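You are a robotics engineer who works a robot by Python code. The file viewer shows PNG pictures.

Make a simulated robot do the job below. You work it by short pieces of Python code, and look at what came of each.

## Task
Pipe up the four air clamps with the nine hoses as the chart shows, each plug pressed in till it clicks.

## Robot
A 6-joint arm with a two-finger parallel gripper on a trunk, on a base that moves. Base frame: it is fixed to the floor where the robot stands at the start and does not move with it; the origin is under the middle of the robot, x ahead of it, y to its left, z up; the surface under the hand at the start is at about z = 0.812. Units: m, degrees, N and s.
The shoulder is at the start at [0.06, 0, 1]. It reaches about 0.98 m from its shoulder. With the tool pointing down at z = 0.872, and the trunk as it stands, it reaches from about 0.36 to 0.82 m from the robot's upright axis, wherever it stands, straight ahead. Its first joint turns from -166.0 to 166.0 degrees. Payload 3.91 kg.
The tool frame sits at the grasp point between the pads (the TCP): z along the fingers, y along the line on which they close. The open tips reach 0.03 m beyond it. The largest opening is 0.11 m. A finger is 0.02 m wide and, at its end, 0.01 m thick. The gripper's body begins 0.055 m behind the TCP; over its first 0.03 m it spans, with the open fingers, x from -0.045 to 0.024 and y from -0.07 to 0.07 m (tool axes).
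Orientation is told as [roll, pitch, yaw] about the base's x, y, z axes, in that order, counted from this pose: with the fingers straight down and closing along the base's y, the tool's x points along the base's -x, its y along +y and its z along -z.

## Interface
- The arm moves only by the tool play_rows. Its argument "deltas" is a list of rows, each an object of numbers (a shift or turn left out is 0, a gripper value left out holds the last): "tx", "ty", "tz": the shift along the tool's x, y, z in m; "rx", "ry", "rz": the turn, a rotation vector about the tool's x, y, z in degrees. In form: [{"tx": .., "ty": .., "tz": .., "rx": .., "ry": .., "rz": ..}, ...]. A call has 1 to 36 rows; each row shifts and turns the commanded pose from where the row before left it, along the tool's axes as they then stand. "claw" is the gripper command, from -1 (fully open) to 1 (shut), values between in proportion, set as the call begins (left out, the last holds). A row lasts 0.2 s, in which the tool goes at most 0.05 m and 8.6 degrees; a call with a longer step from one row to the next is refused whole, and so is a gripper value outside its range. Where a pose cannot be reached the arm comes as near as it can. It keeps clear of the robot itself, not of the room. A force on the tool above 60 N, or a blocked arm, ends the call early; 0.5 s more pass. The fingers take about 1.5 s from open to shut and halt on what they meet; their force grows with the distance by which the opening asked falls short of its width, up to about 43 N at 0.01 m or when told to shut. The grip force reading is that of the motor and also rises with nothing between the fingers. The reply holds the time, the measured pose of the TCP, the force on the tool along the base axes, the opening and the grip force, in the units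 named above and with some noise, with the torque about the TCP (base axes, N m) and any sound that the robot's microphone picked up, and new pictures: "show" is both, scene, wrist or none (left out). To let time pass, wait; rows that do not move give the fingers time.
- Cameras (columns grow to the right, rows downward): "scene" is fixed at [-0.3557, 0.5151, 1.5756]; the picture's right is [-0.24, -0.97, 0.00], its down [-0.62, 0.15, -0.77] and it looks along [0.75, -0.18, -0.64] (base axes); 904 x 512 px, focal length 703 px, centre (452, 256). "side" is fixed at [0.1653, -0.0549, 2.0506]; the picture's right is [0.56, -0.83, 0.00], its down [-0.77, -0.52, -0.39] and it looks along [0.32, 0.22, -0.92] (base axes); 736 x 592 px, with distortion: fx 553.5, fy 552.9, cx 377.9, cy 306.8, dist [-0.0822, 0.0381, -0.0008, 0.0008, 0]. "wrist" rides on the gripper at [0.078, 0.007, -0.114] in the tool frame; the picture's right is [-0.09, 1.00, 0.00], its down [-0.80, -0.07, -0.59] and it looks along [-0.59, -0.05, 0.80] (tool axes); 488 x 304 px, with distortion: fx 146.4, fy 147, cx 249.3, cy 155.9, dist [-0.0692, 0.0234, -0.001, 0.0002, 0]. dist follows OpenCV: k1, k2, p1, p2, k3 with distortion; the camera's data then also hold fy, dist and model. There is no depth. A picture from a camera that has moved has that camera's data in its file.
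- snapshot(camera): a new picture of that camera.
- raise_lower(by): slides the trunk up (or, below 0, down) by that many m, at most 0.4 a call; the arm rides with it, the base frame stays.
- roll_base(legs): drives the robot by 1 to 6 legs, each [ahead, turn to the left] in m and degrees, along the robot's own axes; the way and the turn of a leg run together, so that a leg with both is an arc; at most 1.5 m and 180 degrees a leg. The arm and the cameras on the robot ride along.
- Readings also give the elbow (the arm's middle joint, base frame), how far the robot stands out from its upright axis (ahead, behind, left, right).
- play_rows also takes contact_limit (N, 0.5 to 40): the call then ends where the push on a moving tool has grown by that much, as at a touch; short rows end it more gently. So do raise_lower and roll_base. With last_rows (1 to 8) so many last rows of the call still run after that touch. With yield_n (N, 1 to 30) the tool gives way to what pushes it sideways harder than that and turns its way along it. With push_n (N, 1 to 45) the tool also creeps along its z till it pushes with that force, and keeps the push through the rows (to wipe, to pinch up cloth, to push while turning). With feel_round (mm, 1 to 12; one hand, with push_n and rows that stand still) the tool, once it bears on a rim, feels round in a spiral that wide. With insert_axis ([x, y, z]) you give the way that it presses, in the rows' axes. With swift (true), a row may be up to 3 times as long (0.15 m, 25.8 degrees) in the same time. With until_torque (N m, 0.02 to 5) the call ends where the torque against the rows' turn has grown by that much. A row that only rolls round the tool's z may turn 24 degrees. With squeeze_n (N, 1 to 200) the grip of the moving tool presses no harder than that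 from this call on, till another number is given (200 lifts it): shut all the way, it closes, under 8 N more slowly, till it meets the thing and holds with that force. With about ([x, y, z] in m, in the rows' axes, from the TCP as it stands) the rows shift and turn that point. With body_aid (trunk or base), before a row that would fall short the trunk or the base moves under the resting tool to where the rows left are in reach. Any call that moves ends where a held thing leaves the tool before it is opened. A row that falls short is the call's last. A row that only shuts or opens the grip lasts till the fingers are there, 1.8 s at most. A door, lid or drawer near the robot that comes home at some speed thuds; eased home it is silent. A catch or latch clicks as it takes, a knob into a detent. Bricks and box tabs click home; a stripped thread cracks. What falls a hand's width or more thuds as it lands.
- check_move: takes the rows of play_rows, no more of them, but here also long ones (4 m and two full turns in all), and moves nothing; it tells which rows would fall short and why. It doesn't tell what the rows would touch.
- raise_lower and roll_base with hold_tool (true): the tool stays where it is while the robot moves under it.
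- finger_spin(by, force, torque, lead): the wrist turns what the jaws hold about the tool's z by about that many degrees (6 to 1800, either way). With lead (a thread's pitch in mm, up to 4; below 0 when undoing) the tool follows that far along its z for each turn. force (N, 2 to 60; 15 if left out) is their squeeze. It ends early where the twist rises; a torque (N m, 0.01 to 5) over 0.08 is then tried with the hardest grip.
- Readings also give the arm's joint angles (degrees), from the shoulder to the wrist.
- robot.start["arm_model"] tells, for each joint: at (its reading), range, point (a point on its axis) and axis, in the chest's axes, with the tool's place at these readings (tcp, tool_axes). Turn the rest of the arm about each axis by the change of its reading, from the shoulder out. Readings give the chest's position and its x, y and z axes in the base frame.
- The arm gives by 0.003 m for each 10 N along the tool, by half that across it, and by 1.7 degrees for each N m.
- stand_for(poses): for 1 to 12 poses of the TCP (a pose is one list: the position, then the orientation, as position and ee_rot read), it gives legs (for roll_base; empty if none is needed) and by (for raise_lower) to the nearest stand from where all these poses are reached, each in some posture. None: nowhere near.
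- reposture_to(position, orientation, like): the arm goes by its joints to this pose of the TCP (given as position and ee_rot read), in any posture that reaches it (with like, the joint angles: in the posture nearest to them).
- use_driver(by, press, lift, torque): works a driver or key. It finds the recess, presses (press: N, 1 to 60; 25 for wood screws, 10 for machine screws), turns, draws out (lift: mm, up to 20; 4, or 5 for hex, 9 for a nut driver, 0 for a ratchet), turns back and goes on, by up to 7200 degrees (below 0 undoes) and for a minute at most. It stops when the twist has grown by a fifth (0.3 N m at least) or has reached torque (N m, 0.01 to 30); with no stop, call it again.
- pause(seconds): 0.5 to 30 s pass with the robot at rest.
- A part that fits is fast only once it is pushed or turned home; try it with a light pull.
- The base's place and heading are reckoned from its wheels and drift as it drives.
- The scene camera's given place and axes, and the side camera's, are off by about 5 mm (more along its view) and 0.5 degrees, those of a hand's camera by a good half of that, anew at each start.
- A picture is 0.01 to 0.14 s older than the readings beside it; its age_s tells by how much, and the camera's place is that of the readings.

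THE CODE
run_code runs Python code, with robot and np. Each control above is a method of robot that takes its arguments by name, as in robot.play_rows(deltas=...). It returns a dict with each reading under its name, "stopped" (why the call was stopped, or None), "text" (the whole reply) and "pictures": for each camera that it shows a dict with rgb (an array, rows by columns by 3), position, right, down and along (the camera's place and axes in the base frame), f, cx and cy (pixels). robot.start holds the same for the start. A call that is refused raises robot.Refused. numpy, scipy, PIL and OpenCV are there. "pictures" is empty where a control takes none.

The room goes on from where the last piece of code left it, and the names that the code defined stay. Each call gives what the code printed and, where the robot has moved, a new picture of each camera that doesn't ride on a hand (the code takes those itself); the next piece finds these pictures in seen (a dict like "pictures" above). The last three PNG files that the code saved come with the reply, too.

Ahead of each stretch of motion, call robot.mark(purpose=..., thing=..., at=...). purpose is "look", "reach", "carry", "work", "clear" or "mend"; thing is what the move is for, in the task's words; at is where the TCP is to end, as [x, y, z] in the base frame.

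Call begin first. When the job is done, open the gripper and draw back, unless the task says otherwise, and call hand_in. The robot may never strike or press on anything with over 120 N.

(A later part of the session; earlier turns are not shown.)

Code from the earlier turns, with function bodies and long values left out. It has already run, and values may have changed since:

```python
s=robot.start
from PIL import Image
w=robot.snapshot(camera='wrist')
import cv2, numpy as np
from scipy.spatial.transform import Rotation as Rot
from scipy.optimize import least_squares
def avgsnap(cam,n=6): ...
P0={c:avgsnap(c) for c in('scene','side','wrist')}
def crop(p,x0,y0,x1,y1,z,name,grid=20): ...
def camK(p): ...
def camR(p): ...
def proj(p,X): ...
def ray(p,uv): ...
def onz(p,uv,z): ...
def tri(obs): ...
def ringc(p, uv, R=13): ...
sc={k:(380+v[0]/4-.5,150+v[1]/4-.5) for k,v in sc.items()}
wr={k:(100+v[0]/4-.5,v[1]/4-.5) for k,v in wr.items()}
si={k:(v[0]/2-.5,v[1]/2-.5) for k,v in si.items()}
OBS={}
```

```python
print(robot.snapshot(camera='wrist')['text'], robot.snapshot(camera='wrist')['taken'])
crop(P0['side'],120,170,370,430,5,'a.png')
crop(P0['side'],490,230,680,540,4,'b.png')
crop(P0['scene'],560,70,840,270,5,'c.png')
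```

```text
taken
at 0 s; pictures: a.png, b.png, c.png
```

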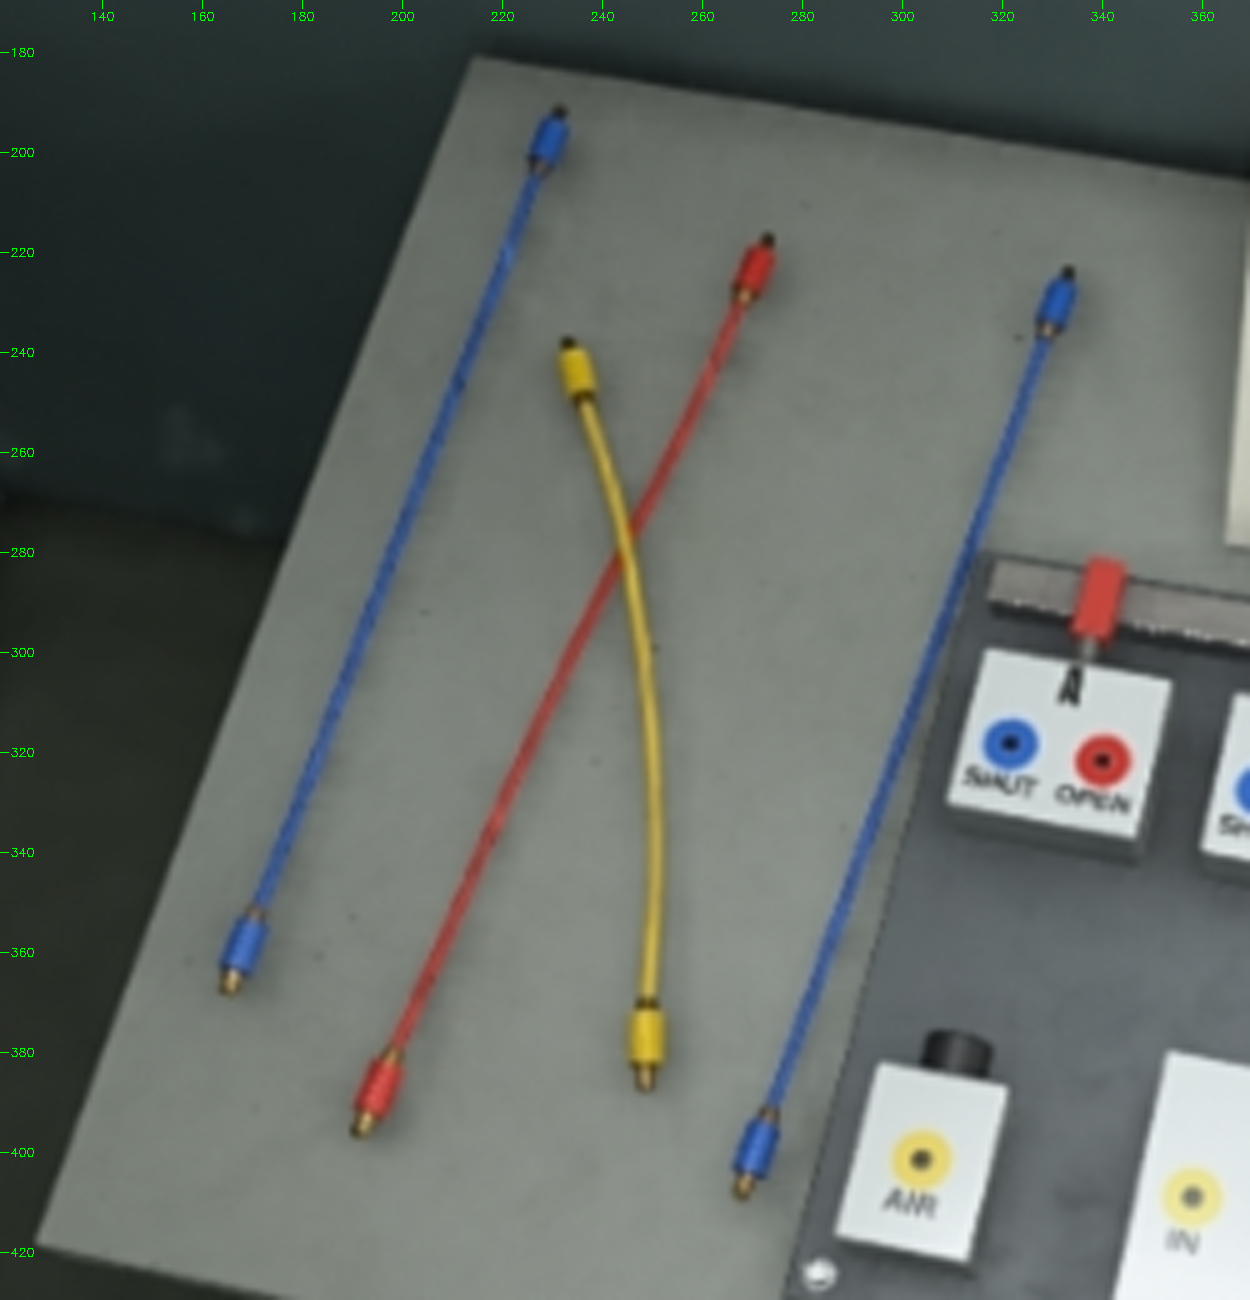

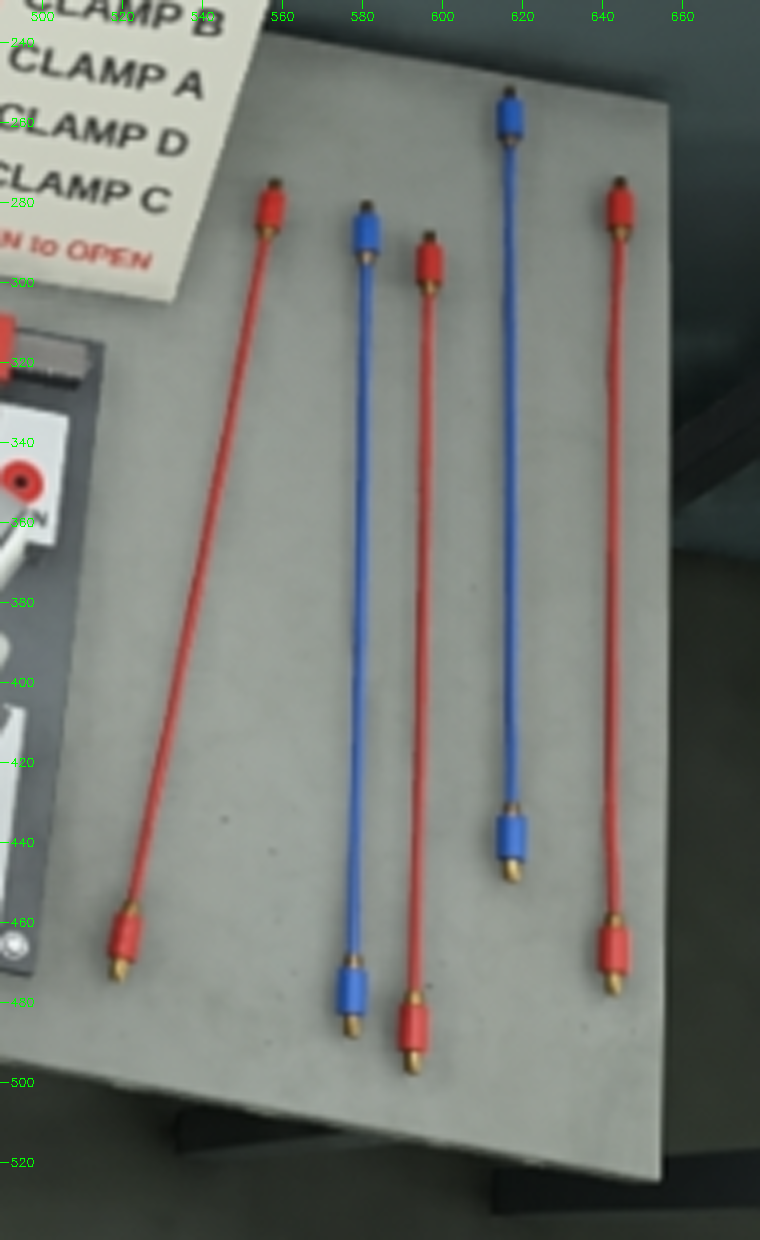

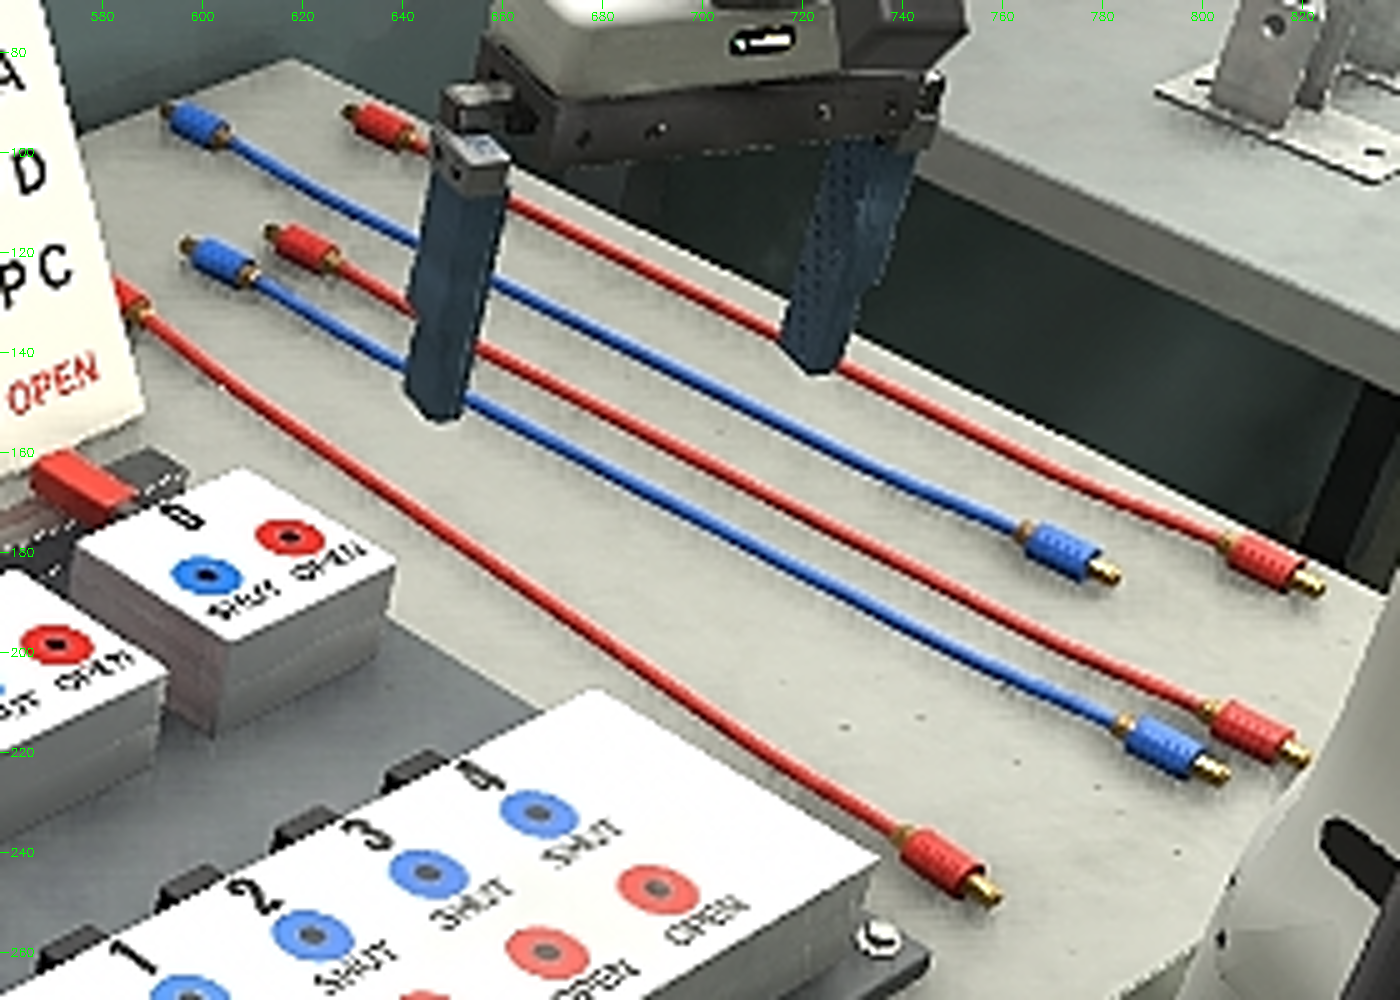

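```python
def colscore(c,col):
    r,g,b=c[...,0],c[...,1],c[...,2]; s=r+g+b+30
    if col=='b': return (b-r)/s
    if col=='r': return (r-np.maximum(g,b)-0.7*np.abs(g-b))/s
    if col=='y': return (np.minimum(r,g)-b)/s
def sleeve(p,uv,col,R=18,Z=6,show=None):
    im=p['rgb']; u,v=int(round(uv[0])),int(round(uv[1]))
    x0,y0=max(u-R,0),max(v-R,0)
    c=cv2.resize(im[y0:v+R+1,x0:u+R+1].astype(np.float32),None,fx=Z,fy=Z,interpolation=cv2.INTER_CUBIC)
    s=colscore(np.clip(c,0,255),col)
    pt=(int((uv[1]-y0+.5)*Z),int((uv[0]-x0+.5)*Z))
    hi=np.median(s[pt[0]-8:pt[0]+9,pt[1]-8:pt[1]+9]); lo=np.median(s)
    m=(s>lo+.45*(hi-lo)).astype(np.uint8)
    dt=cv2.distanceTransform(m,cv2.DIST_L2,5); r=dt[pt[0]-15:pt[0]+16,pt[1]-15:pt[1]+16].max()
    k=int(r*.75); m=cv2.morphologyEx(m,cv2.MORPH_OPEN,cv2.getStructuringElement(cv2.MORPH_ELLIPSE,(2*k+1,2*k+1)))
    n,l=cv2.connectedComponents(m); yy,xx=np.nonzero(l==l[pt])
    return np.array([(xx.mean()+.5)/Z-.5+x0,(yy.mean()+.5)/Z-.5+y0])
# hoses named left to right; n near plug, f far plug
A=lambda x,y:(120+x/5-.5,170+y/5-.5); B=lambda x,y:(490+x/4-.5,230+y/4-.5); C=lambda x,y:(560+x/5-.5,70+y/5-.5); S=lambda x,y:(x/2-.5,y/2-.5); W=lambda x,y:(100+x/4-.5,y/4-.5)
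pl={'side':{'b1f':A(549,141),'b1n':A(244,943),'r1f':A(754,268),'r1n':A(378,1088),'y0f':A(576,372),'y0n':A(646,1036),'b2f':A(1056,302),'b2n':A(756,1148),
 'r2f':B(270,209),'r2n':B(125,936),'b3f':B(366,231),'b3n':B(352,990),'r3f':B(429,262),'r3n':B(413,1026),'b4f':B(510,118),'b4n':B(511,836),'r4f':B(620,208),'r4n':B(614,949)},
 'scene':{'b1f':S(352,518),'b1n':S(591,896),'r1f':S(525,495),'r1n':S(749,889),'y0f':S(482,579),'y0n':S(853,761),'b2f':S(682,427),'b2n':S(959,753),
 'r2n':C(942,861),'b3f':C(220,260),'b3n':C(1165,747),'r3f':C(303,248),'r3n':C(1252,731),'b4f':C(194,123),'b4n':C(1064,553),'r4f':C(379,124),'r4n':C(1266,563)},
 'wrist':{'r2n':W(299,437),'b3n':W(171,511),'r3n':W(122,517),'r4n':W(107,630),'b4n':W(203,647),'b2f':W(1181,652),'r1f':W(1430,568)}}
for c in pl:
    for k,v in pl[c].items():
        e=sleeve(P0[c],v,k[0],R=18 if c=='scene' else 12); OBS[c][k]=e; print(c,k,np.round(e-v,1),end='; ')
ex={'side':{'Tfl':A(474,56),'Tnl':A(36,1243),'Tfr':B(668,102),'Tnr':B(661,1179),'Ctl':S(750,331),'Ctr':S(1136,389),'Cbl':S(731,556),'Cbr':B(173,300)},
    'scene':{'Tfl':S(264,523),'Tfr':C(288,59),'Ctl':S(749,122),'Ctr':S(1104,17),'Cbl':S(853,446),'Cbr':C(144,410)},
    'wrist':{'Tnr':(273/3-.5,403/3-.5)}}
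for c in ex:
    for k,v in ex[c].items(): OBS[c][k]=np.array(v)
del OBS['wrist']['2o'], OBS['wrist']['1o']
names=sorted({k for c in OBS for k in OBS[c]})
ports=list(sc); 
def adj(p,d):
    q=dict(p); R=camR(p)@Rot.from_rotvec(d[3:]).as_matrix().T
    q['position']=p['position']+d[:3]; q['right'],q['down'],q['along']=R; return q
def init(k):
    z=.848 if k in ports else .812
    o=[(P0[c],OBS[c][k]) for c in OBS if k in OBS[c]]
    return tri(o)[0] if len(o)>1 else onz(o[0][0],o[0][1],z)
X0=np.array([init(k) for k in names])
cams=['scene','side','wrist']
def res(x):
    r=[];X=x[20:].reshape(-1,3); zp,zt=x[18:20]
    for i,c in enumerate(cams):
        d=x[6*i:6*i+6]; q=adj(P0[c],d); f=.6 if c=='wrist' else 1
        r+=list(d[:3]/(.004*f))+list(d[3:]/np.radians(.4*f))
        ks=list(OBS[c]); e=proj(q,X[[names.index(k) for k in ks]])-np.array([OBS[c][k] for k in ks])
        sg=np.array([.2 if k in ports else .5 for k in ks]); r+=list((e/sg[:,None]).ravel())
    for k,p in zip(names,X):
        if k in ports: r.append((p[2]-zp)/.0003)
        elif k[0]=='T': r.append((p[2]-zt)/.0003)
        elif k[0] in 'bry': r.append((p[2]-zt-.009)/.0007)
    return np.array(r)
so=least_squares(res,np.r_[np.zeros(18),.848,.803,X0.ravel()],loss='soft_l1',x_scale=.001)
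x=so.x; print('\n',so.cost,len(so.fun)); print(x[:18].reshape(3,6)*[1e3,1e3,1e3,57.3,57.3,57.3],x[18:20])
XX=dict(zip(names,x[20:].reshape(-1,3)))
d=XX['Do']-XX['As']; TH=np.arctan2(d[1],d[0])+np.pi/2; print(np.degrees(TH))
U=np.array([np.sin(TH),-np.cos(TH),0]);V=np.array([np.cos(TH),np.sin(TH),0])
for k in names: print(k,XX[k],np.round([XX[k]@U,XX[k]@V],4))
```

```text
side b1f [ 0.2 -0.3]; side b1n [0.2 0.4]; side r1f [0.4 0.1]; side r1n [0.3 0. ]; side y0f [0.2 0.6]; side y0n [0.2 0.5]; side b2f [ 0.5 -0.2]; side b2n [ 0.3 -0.1]; side r2f [ 0.3 -0.3]; side r2n [0.1 0. ]; side b3f [0.1 0.1]; side b3n [-0.1  0.4]; side r3f [0.1 0.1]; side r3n [0.1 0.5]; side b4f [ 0.  -0.5]; side b4n [0.2 0.3]; side r4f [ 0.1 -0.1]; side r4n [-0.1  0.1]; scene b1f [-0.7 -1.1]; scene b1n [-0.7 -0.5]; scene r1f [-0.7 -0.8]; scene r1n [-1.1 -1.6]; scene y0f [-1.1 -0.3]; scene y0n [-0.8 -0.9]; scene b2f [-1.  -1.3]; scene b2n [-0.1 -0.2]; scene r2n [-1.  0.]; scene b3f [-0.6  0.1]; scene b3n [-0.5  0.2]; scene r3f [-0.3 -0. ]; scene r3n [-0.8  0.3]; scene b4f [-0.1  0.1]; scene b4n [-0.8 -0.2]; scene r4f [-0.   0.3]; scene r4n [-0.7  0.2]; wrist r2n [0.8 0.1]; wrist b3n [-0.2  0.5]; wrist r3n [1.1 0.3]; wrist r4n [1.  0.6]; wrist b4n [0.5 0.6]; wrist b2f [-0.2  0.5]; wrist r1f [-1.2  0.5]; 
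 14.849426983789597 256
[[-0.5299 -0.2791  3.427  -0.712  -0.1418  0.0892]
 [-0.7562 -2.142  -2.0024  0.3721 -0.0656  0.0093]
 [ 0.4651  0.8248 -0.2945 -0.0611 -0.1843 -0.0911]] [0.8638 0.8075]
22.85607759684386
1o [0.3525 0.0681 0.8638] [0.0742 0.3513]
1s [0.3983 0.0873 0.8637] [0.0743 0.4009]
2o [0.3737 0.0176 0.8638] [0.1289 0.3512]
2s [0.4195 0.0368 0.8637] [0.129  0.4009]
3o [ 0.3945 -0.0326  0.8639] [0.1833 0.3509]
3s [ 0.4406 -0.0136  0.8637] [0.1836 0.4007]
4o [ 0.4159 -0.0831  0.8638] [0.2381 0.351 ]
4s [ 0.4618 -0.0639  0.8638] [0.2382 0.4007]
AIR [0.3016 0.2353 0.8637] [-0.0997  0.3693]
Ao [0.498  0.2778 0.8638] [-0.0625  0.5667]
As [0.4809 0.3181 0.8638] [-0.1063  0.5667]
Bo [0.544  0.1678 0.8638] [0.0567 0.5665]
Bs [0.5273 0.2082 0.8637] [0.0129 0.5667]
Cbl [0.6433 0.3099 0.8135] [-0.0357  0.7132]
Cbr [ 0.8098 -0.0717  0.814 ] [0.3806 0.7184]
Co [0.5903 0.058  0.8638] [0.1758 0.5665]
Cs [0.5732 0.0984 0.8638] [0.132  0.5664]
Ctl [0.778  0.3692 1.0702] [-0.038   0.8603]
Ctr [ 0.9449 -0.0118  1.0711] [0.3779 0.8661]
Do [ 0.6369 -0.052   0.8637] [0.2953 0.5667]
Ds [ 0.6196 -0.0116  0.8638] [0.2514 0.5664]
IN [0.3541 0.1282 0.8638] [0.0194 0.376 ]
Tfl [0.6565 0.8176 0.8075] [-0.4984  0.9225]
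Tfr [ 1.117  -0.275   0.8075] [0.6873 0.9225]
Tnl [0.0467 0.563  0.8075] [-0.5007  0.2617]
Tnr [ 0.5081 -0.5315  0.8075] [0.6871 0.2618]
b1f [0.637  0.7438 0.8166] [-0.438   0.8759]
b1n [0.21   0.5745 0.8167] [-0.4478  0.4167]
b2f [0.7069 0.4587 0.8165] [-0.1481  0.8295]
b2n [0.2708 0.3133 0.8166] [-0.1835  0.3712]
b3f [ 0.9174 -0.1504  0.8165] [0.495  0.7869]
b3n [ 0.5014 -0.3455  0.8166] [0.5131 0.3278]
b4f [ 1.0432 -0.1921  0.8166] [0.5822 0.8867]
b4n [ 0.6257 -0.3835  0.8165] [0.5964 0.4276]
r1f [0.6358 0.6013 0.8164] [-0.3072  0.8194]
r1n [0.1941 0.4757 0.8166] [-0.363   0.3637]
r2f [ 0.8984 -0.0936  0.8165] [0.4352 0.7915]
r2n [ 0.4596 -0.2274  0.8165] [0.3881 0.3352]
r3f [ 0.9204 -0.1923  0.8165] [0.5347 0.7735]
r3n [ 0.5025 -0.382   0.8165] [0.5472 0.3147]
r4f [ 1.0226 -0.2775  0.8166] [0.6529 0.8346]
r4n [ 0.6009 -0.4574  0.8165] [0.6549 0.376 ]
y0f [0.5338 0.6391 0.8164] [-0.3816  0.7401]
y0n [0.2822 0.3881 0.8164] [-0.248   0.4108]
at 0 s; pictures: none, as the robot has not moved
```

```python
CAM={c:x[6*i:6*i+6].copy() for i,c in enumerate(cams)}
Q={c:adj(P0[c],CAM[c]) for c in cams}
R0=np.diag([-1.,1,-1])
def rpy2R(e): return Rot.from_euler('xyz',e,degrees=True).as_matrix()@R0
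def R2rpy(R): return Rot.from_matrix(R@R0.T).as_euler('xyz',degrees=True)
tcp0=np.array([0.4275,-0.0298,1.0798])
im=crop(Q['scene'],620,0,780,170,8,None)
def dr(im,p,pts,x0,y0,z,col=(255,0,255)):
    uv=(proj(p,pts)-[x0,y0]+.5)*z
    cv2.polylines(im,[uv.round().astype(np.int32)],False,col,1)
def box(x0,x1,y0,y1,z): return np.array([[x0,y0,z],[x1,y0,z],[x1,y1,z],[x0,y1,z],[x0,y0,z]])
for b in [box(-.045,.024,-.07,.07,-.055),box(-.045,.024,-.07,.07,-.085),box(-.01,.01,.055,.065,.03),box(-.01,.01,-.065,-.055,.03),box(.076,.08,.005,.009,-.114),np.array([[0,0,.03],[0,0,-.205]])]:
    dr(im,Q['scene'],tcp0+b@R0.T,620,0,8)
Image.fromarray(im).save('a.png')
im=crop(Q['side'],400,320,520,440,9,'b.png')
print(s['pictures']['wrist']['position'])
```

```text
[ 0.3489 -0.0233  1.1932]
at 0 s; pictures: a.png, b.png
```

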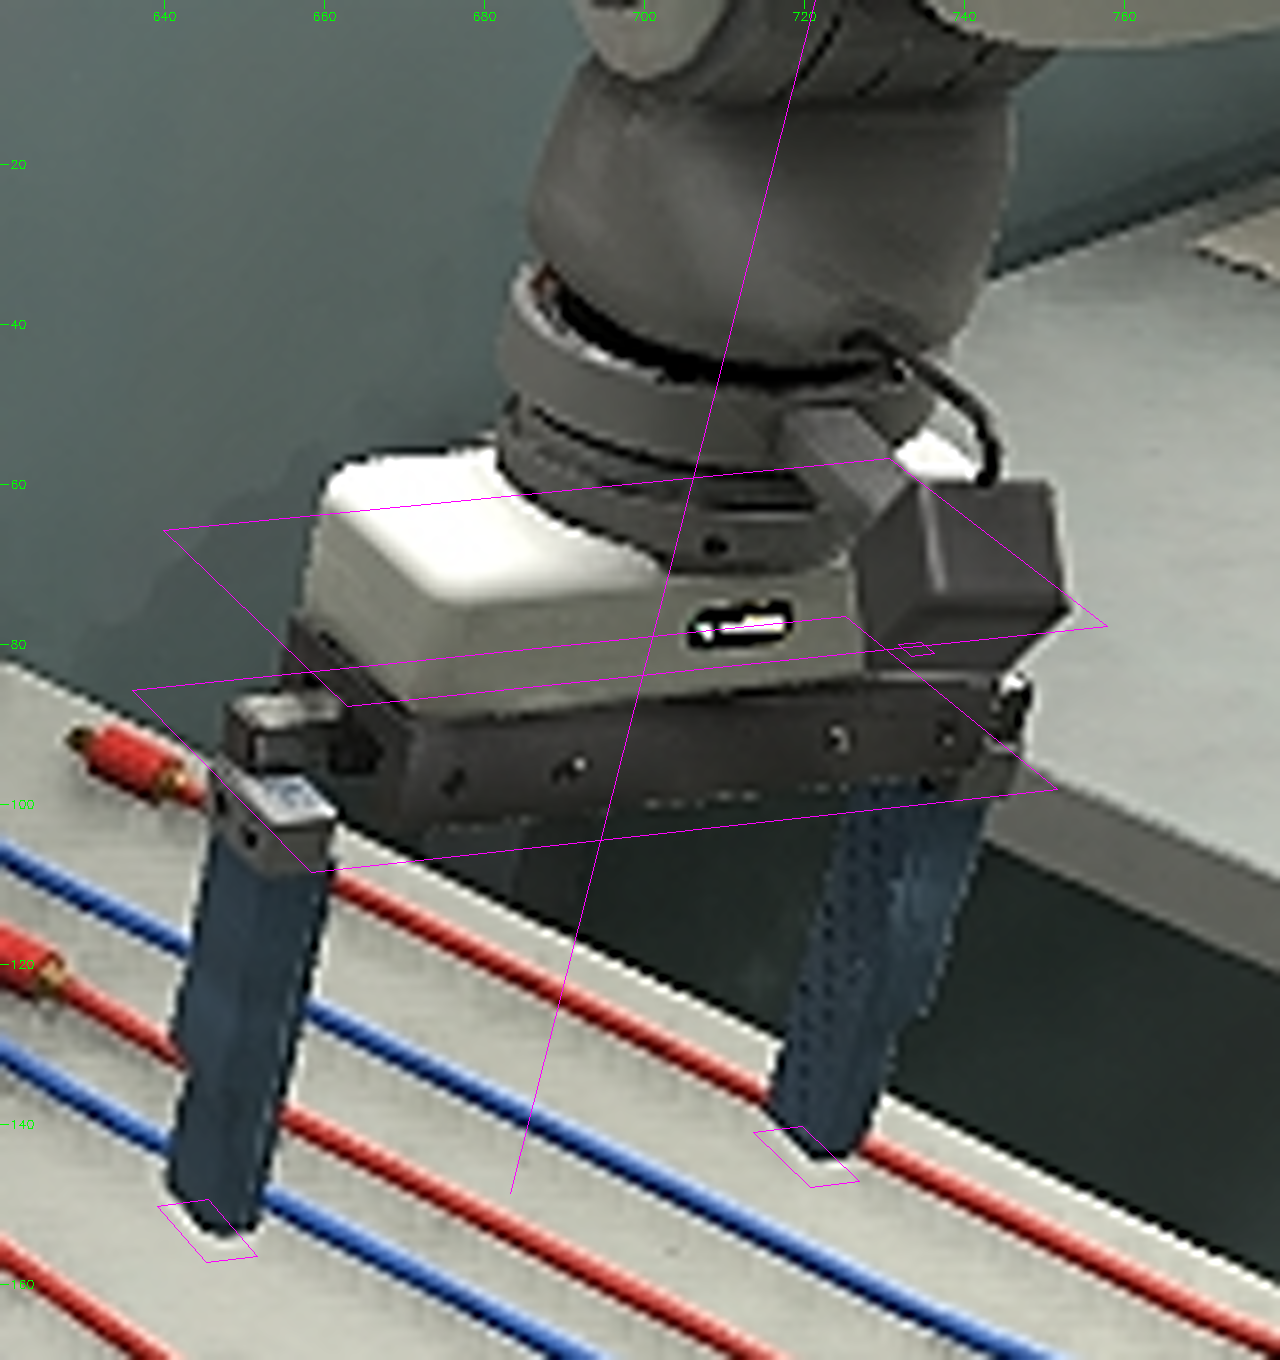

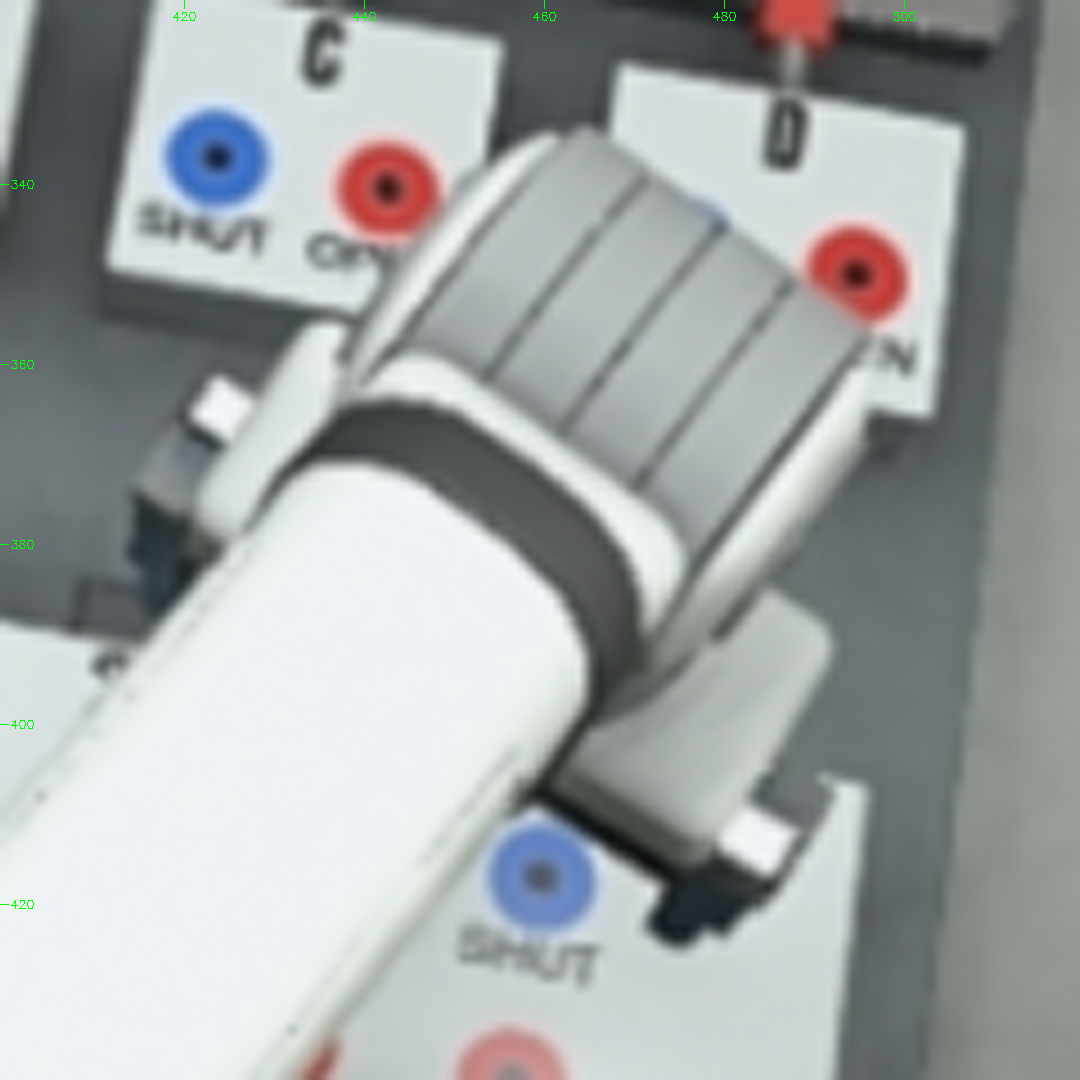

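```python
AM=s['arm_model']; JI=[0,1,3,4,5,6]
q_at=np.array(AM['at'])[JI]; RG=np.array(AM['range'])[JI]; PT=np.array(AM['point'])[JI]; AX=np.array(AM['axis'])[JI]; AX/=np.linalg.norm(AX,axis=1,keepdims=True)
def fk(q,full=False):
    R=np.eye(3);t=np.zeros(3);ps=[];ax=[]
    for i in range(6):
        ps.append(R@PT[i]+t); ax.append(R@AX[i])
        Ri=cv2.Rodrigues(AX[i]*np.radians(q[i]-q_at[i]))[0]
        t=t+R@(PT[i]-Ri@PT[i]); R=R@Ri
    p=R@np.array(AM['tcp'])+t; Rt=R@R0
    return (p,Rt,np.array(ps),np.array(ax)) if full else (p,Rt)
def ik(p,R,q0,it=40):
    q=np.array(q0,float)
    for _ in range(it):
        pp,RR,ps,ax=fk(q,True)
        e=np.r_[p-pp,.25*cv2.Rodrigues(R@RR.T)[0].ravel()]
        if np.linalg.norm(e)<2e-5: break
        J=np.r_[np.cross(ax,pp-ps).T,.25*ax.T]
        dq=np.degrees(np.linalg.solve(J.T@J+1e-5*np.eye(6),J.T@e)); dq*=min(1,20/np.abs(dq).max())
        q+=dq
    return q,np.linalg.norm(e)
def tochest(p,R,base):
    bx,by,h,zc=base; Rb=Rot.from_euler('z',h,degrees=True).as_matrix()
    return Rb.T@(p-[bx,by,zc]),Rb.T@R
def ikany(p,R,base):
    p,R=tochest(p,R,base); w=p-.205*R[:,2]
    q0=[-np.degrees(np.arctan2(w[1],w[0]-.06)),30,90,0,60,0]
    best=None
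    for q7 in(0,120,-120):
        q0[5]=q7; q,e=ik(p,R,q0)
        if e<1e-3:
            q=(q+180)%360-180
            if abs(q[3])>90 and q[4]<0: q[3]+=180;q[5]+=180;q[4]*=-1;q=(q+180)%360-180
            return q,min((q-RG[:,0]).min(),(RG[:,1]-q).min())
    return q,-99
Zv=np.array([0,0,1.])
def T2W(u,v,z): return U*u+V*v+Zv*z
def W2T(p): return np.array([p@U,p@V,p[2]])
def azv(a): return U*np.cos(np.radians(a))+V*np.sin(np.radians(a))
def toolR(a,n,phi,typ):
    # a: plug axis (to the pin), n: unit normal to a on the hand's side, phi: angle between tool z and a
    a=a/np.linalg.norm(a); n=n-a*(n@a); n/=np.linalg.norm(n); c,s_=np.cos(np.radians(phi)),np.sin(np.radians(phi))
    z=c*a-s_*n; x=(s_*a+c*n)*(1 if typ=='U' else -1)
    return np.c_[x,np.cross(z,x),z]
def paxis(k):
    o=k[:2]+('n' if k[2]=='f' else 'f'); d=XX[k]-XX[o]; d[2]=0; return d/np.linalg.norm(d)
def survey(base,phi=45):
    print('base',base)
    for typ in 'UT':
        for k in [k for k in names if k[0] in 'bry']:
            R=toolR(paxis(k),Zv,phi,typ); q,m=ikany(XX[k]-.022*R[:,2],R,base); print(typ,k,np.round(q),round(m))
    for typ in 'U':
        for k,azs in [('AIR',(180,-90,0)),('IN',(0,-90)),('1s',(-90,-110,180)),('1o',(-90,)),('2o',(-90,0)),('3s',(-90,)),('4o',(-90,0)),('As',(0,180)),('Bo',(0,180)),('Do',(0,180))]:
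            for az in azs:
                R=toolR(-Zv,azv(az),phi,typ); q,m=ikany(XX[k]+.013*Zv-.022*R[:,2],R,base); print(typ,k,az,np.round(q),round(m))
survey((0,0,0,1.15))
```

```text
base (0, 0, 0, 1.15)
U b1f [ -58.   94.   16.  -35.   36. -125.] -99
U b1n [-65.  78.  53.  29.  85.  31.] 30
U b2f [ -40.   70.   73. -112.   16.  -52.] 48
U b2n [-45.  60. 102.  21.  61.   9.] 45
U b3f [ 17.  89.  29.  51.  37. 103.] 27
U b3n [ 25.  71.  71. -35.  74. -30.] 41
U b4f [  17.   97.    9.   28.   43. -232.] -99
U b4n [ 24.  96.  13. -32. 102. -46.] -99
U r1f [-53.  78.  54. -71.  27. -83.] 40
U r1n [-61.  66.  85.  33.  68.  22.] 47
U r2f [12. 78. 54. 72. 21. 88.] 40
U r2n [ 18.  65.  88. -26.  69. -17.] 46
U r3f [  20.   99.    8.   43.   46. -247.] -99
U r3n [ 28.  73.  65. -35.  76. -33.] 39
U r4f [  23.   96.   12.   34.   41. -239.] -99
U r4n [ 30.  98.   9. -34. 102. -51.] -99
U y0f [ -56.   70.   74. -138.   11.  -34.] 26
U y0n [-56.  66.  83.   8.  75.   6.] 40
T b1f [-58.  97.  11. -32.  39.  53.] -99
T b1n [ -65.   78.   53.   29.   85. -149.] 23
T b2f [ -40.   70.   73. -112.   16.  128.] 44
T b2n [ -45.   60.  102.   21.   61. -171.] 1
T b3f [ 17.  89.  29.  51.  37. -77.] 27
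T b3n [ 25.  71.  71. -35.  74. 150.] 22
T b4f [ 17.  96.  11.  29.  41. -53.] -99
T b4n [  24.  106.   -7.  -33.  110. -232.] -99
T r1f [-53.  78.  54. -71.  27.  97.] 40
T r1n [ -61.   66.   85.   33.   68. -158.] 14
T r2f [ 12.  78.  54.  72.  21. -92.] 40
T r2n [ 18.  65.  88. -26.  69. 163.] 9
T r3f [ 20. 106.  -6.  38.  51. -60.] -99
T r3n [ 28.  73.  65. -35.  76. 147.] 25
T r4f [ 23.  96.  10.  31.  44. -58.] -99
T r4n [  30.   88.   31.  -33.   92. -224.] -99
T y0f [-56.  70.  74.  42. -11. -34.] 48
T y0n [ -56.   66.   83.    8.   75. -174.] -2
U AIR 180 [-65.  47. 122. -41.  52. 170.] 2
U AIR -90 [ -62.   49.  157. -151.   67. -163.] -10
U AIR 0 [-16.  45. 140.  88.  45. 174.] -2
U IN 0 [   3.   45.  133.   63.   46. -178.] -6
U IN -90 [-24.  53. 162.   1. -80.   1.] -15
U 1s -90 [ -7.  49. 158. -11. -71.  -7.] -11
U 1s -110 [-24.  49. 158.  16. -70.  10.] -11
U 1s 180 [-40.  45. 133. -70.  46. 177.] -5
U 1o -90 [ -2.  55. 164. -15. -83. -13.] -17
U 2o -90 [ 15.  51. 161. 153.  72. 160.] -14
U 2o 0 [  19.   46.  127.   43.   50. -173.] -1
U 3s -90 [ 18.  46. 151. 147.  58. 167.] -4
U 4o -90 [ 35.  45. 149. 132.  54. 165.] -2
U 4o 0 [  29.   50.  113.   31.   60. -168.] 4
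U As 0 [ -19.   52.  106.   67.   50. -151.] 21
U As 180 [-52.  58.  90. -42.  66. 149.] 23
U Bo 0 [  -2.   55.   99.   51.   59. -151.] 21
U Bo 180 [-37.  53. 103. -57.  55. 151.] 21
U Do 0 [  17.   67.   68.   33.   80. -147.] 25
U Do 180 [-11.  53. 104. -78.  45. 147.] 25
at 0 s; pictures: none, as the robot has not moved
```

```python
# wrist camera in the tool frame
cam_t=R0.T@(P0['wrist']['position']-tcp0); print(cam_t, camR(P0['wrist'])@R0)
w=Q['wrist']; 
im=crop(w,140,110,370,190,7,None,10)
for sg in(1,-1):
    for z in(.03,.01,-.01,-.03): dr(im,w,tcp0+box(-.01,.01,sg*.055,sg*.065,z)@R0.T,140,110,7)
Image.fromarray(im).save('a.png')
def plugmodel(c,a,Ls=.026,Rs=.009,Lp=.014,Rp=.004):
    a=a/np.linalg.norm(a); e1=np.cross(a,Zv if abs(a[2])<.9 else U); e1/=np.linalg.norm(e1); e2=np.cross(a,e1); t=np.linspace(0,2*np.pi,25)[:,None]
    ci=np.cos(t)*e1+np.sin(t)*e2
    return [c+a*Ls/2+Rs*ci,c-a*Ls/2+Rs*ci,c+a*(Ls/2+Lp)+Rp*ci,np.array([c-a*.03,c+a*.035])]
ims=[]
for k in['y0n','b2n','r2n','b3n']:
    uv=proj(Q['scene'],XX[k])[0].astype(int); x0,y0=uv-20
    im=crop(Q['scene'],x0,y0,x0+40,y0+40,10,None,0); im0=im.copy()
    a=paxis(k)
    if k=='y0n':
        a=onz(Q['side'],A(645,1085),.8165)-onz(Q['side'],A(648,990),.8165)
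    for b in plugmodel(XX[k],a): dr(im,Q['scene'],b,x0,y0,10)
    ims.append(np.vstack([im0,im]))
Image.fromarray(np.hstack(ims)).save('b.png')
```

```text
[ 0.0786  0.0065 -0.1134] [[-0.088   0.9961 -0.0009]
 [-0.8013 -0.0714 -0.5941]
 [-0.5918 -0.0515  0.8044]]
at 0 s; pictures: a.png, b.png
```

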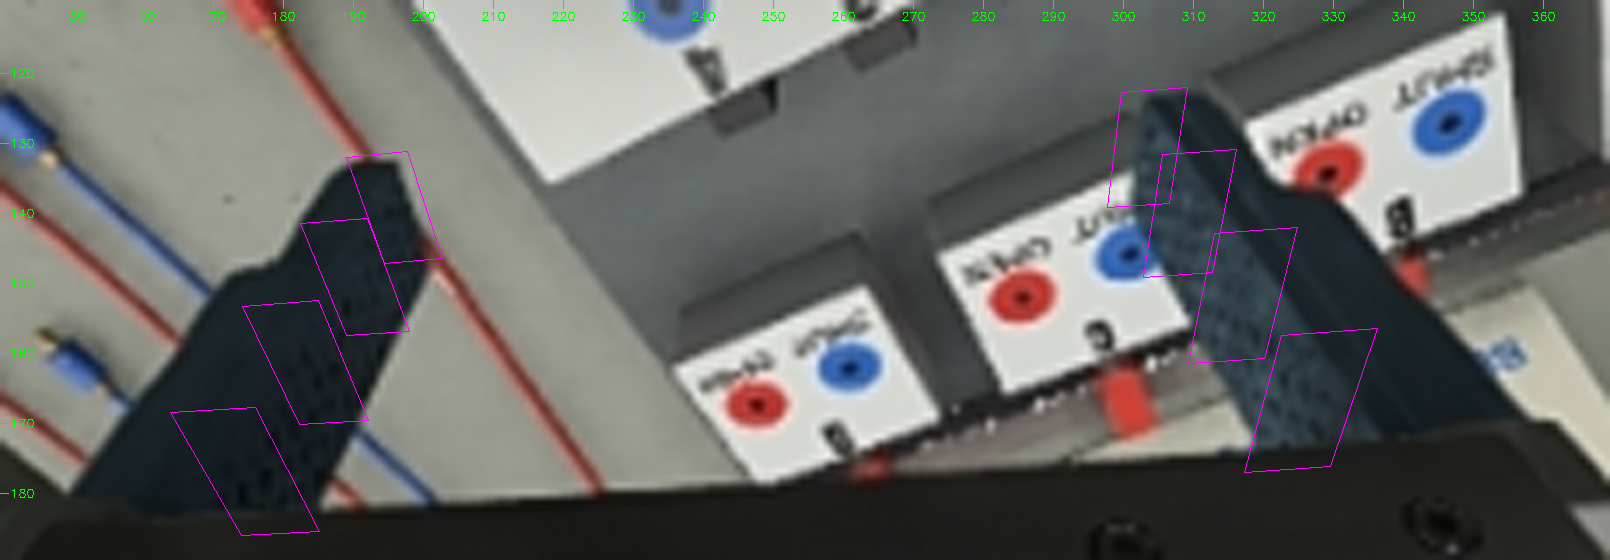

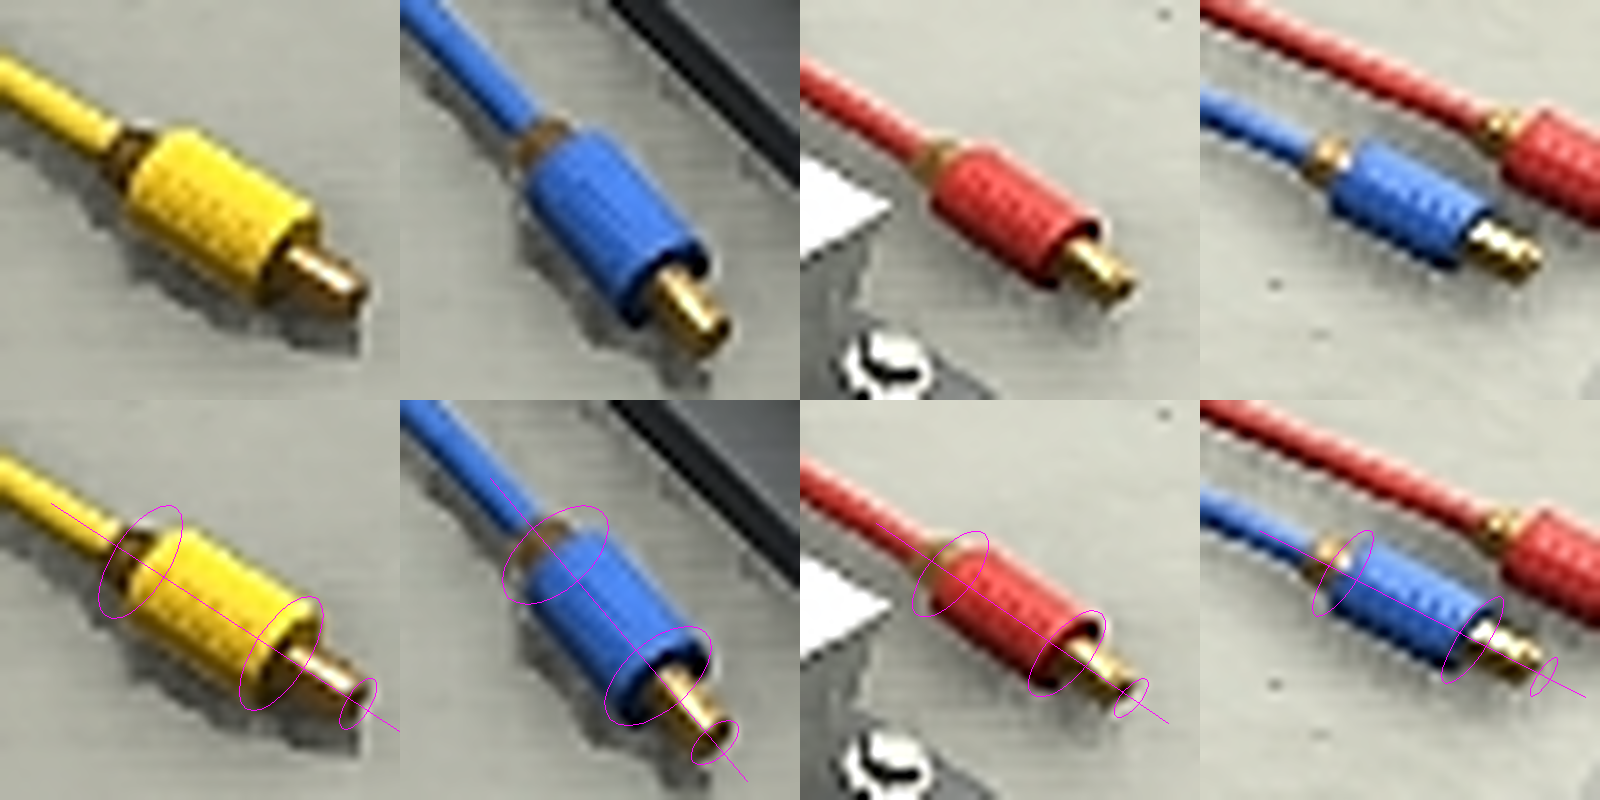

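```python
crop(P0['scene'],540,270,904,512,4,'a.png')
crop(P0['side'],0,400,680,592,2,'b.png',40)
for z in(.6,.65,.7,.75):
    print(z,onz(Q['scene'],S(1200,812),z),onz(Q['scene'],S(1168,880),z),onz(Q['side'],S(585,943),z),onz(Q['side'],S(535,952),z),onz(Q['side'],S(795,1120),z))
print(robot.stand_for(poses=[list(XX['b1f']+[-.02,0,.02])+list(R2rpy(toolR(paxis('b1f'),Zv,45,'U'))), list(XX['2o']+[-.02,0,.03])+list(R2rpy(toolR(-Zv,-V,45,'U'))),list(XX['Bs']+[0,0,.03])+list(R2rpy(toolR(-Zv,U,45,'U')))]))
```

```text
0.6 [0.3366 0.0694 0.6   ] [0.2767 0.1233 0.6   ] [0.1703 0.2176 0.6   ] [0.1252 0.2635 0.6   ] [ 0.1448 -0.1188  0.6   ]
0.65 [0.3013 0.0921 0.65  ] [0.2444 0.1433 0.65  ] [0.1701 0.2081 0.65  ] [0.1265 0.2525 0.65  ] [ 0.1455 -0.1167  0.65  ]
0.7 [0.2659 0.1149 0.7   ] [0.2121 0.1633 0.7   ] [0.1699 0.1986 0.7   ] [0.1279 0.2414 0.7   ] [ 0.1462 -0.1145  0.7   ]
0.75 [0.2305 0.1376 0.75  ] [0.1797 0.1833 0.75  ] [0.1697 0.1891 0.75  ] [0.1292 0.2303 0.75  ] [ 0.1468 -0.1124  0.75  ]
{'stopped': None, 'text': 'legs: [[0.0, 71.6], [0.2372, 0.0], [0.0, -71.6]]\nby: -0.1', 'legs': [[0.0, 71.6], [0.2372, 0.0], [0.0, -71.6]], 'by': -0.1, 'pictures': {}}
at 0 s; pictures: scene, side, a.png, b.png
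```

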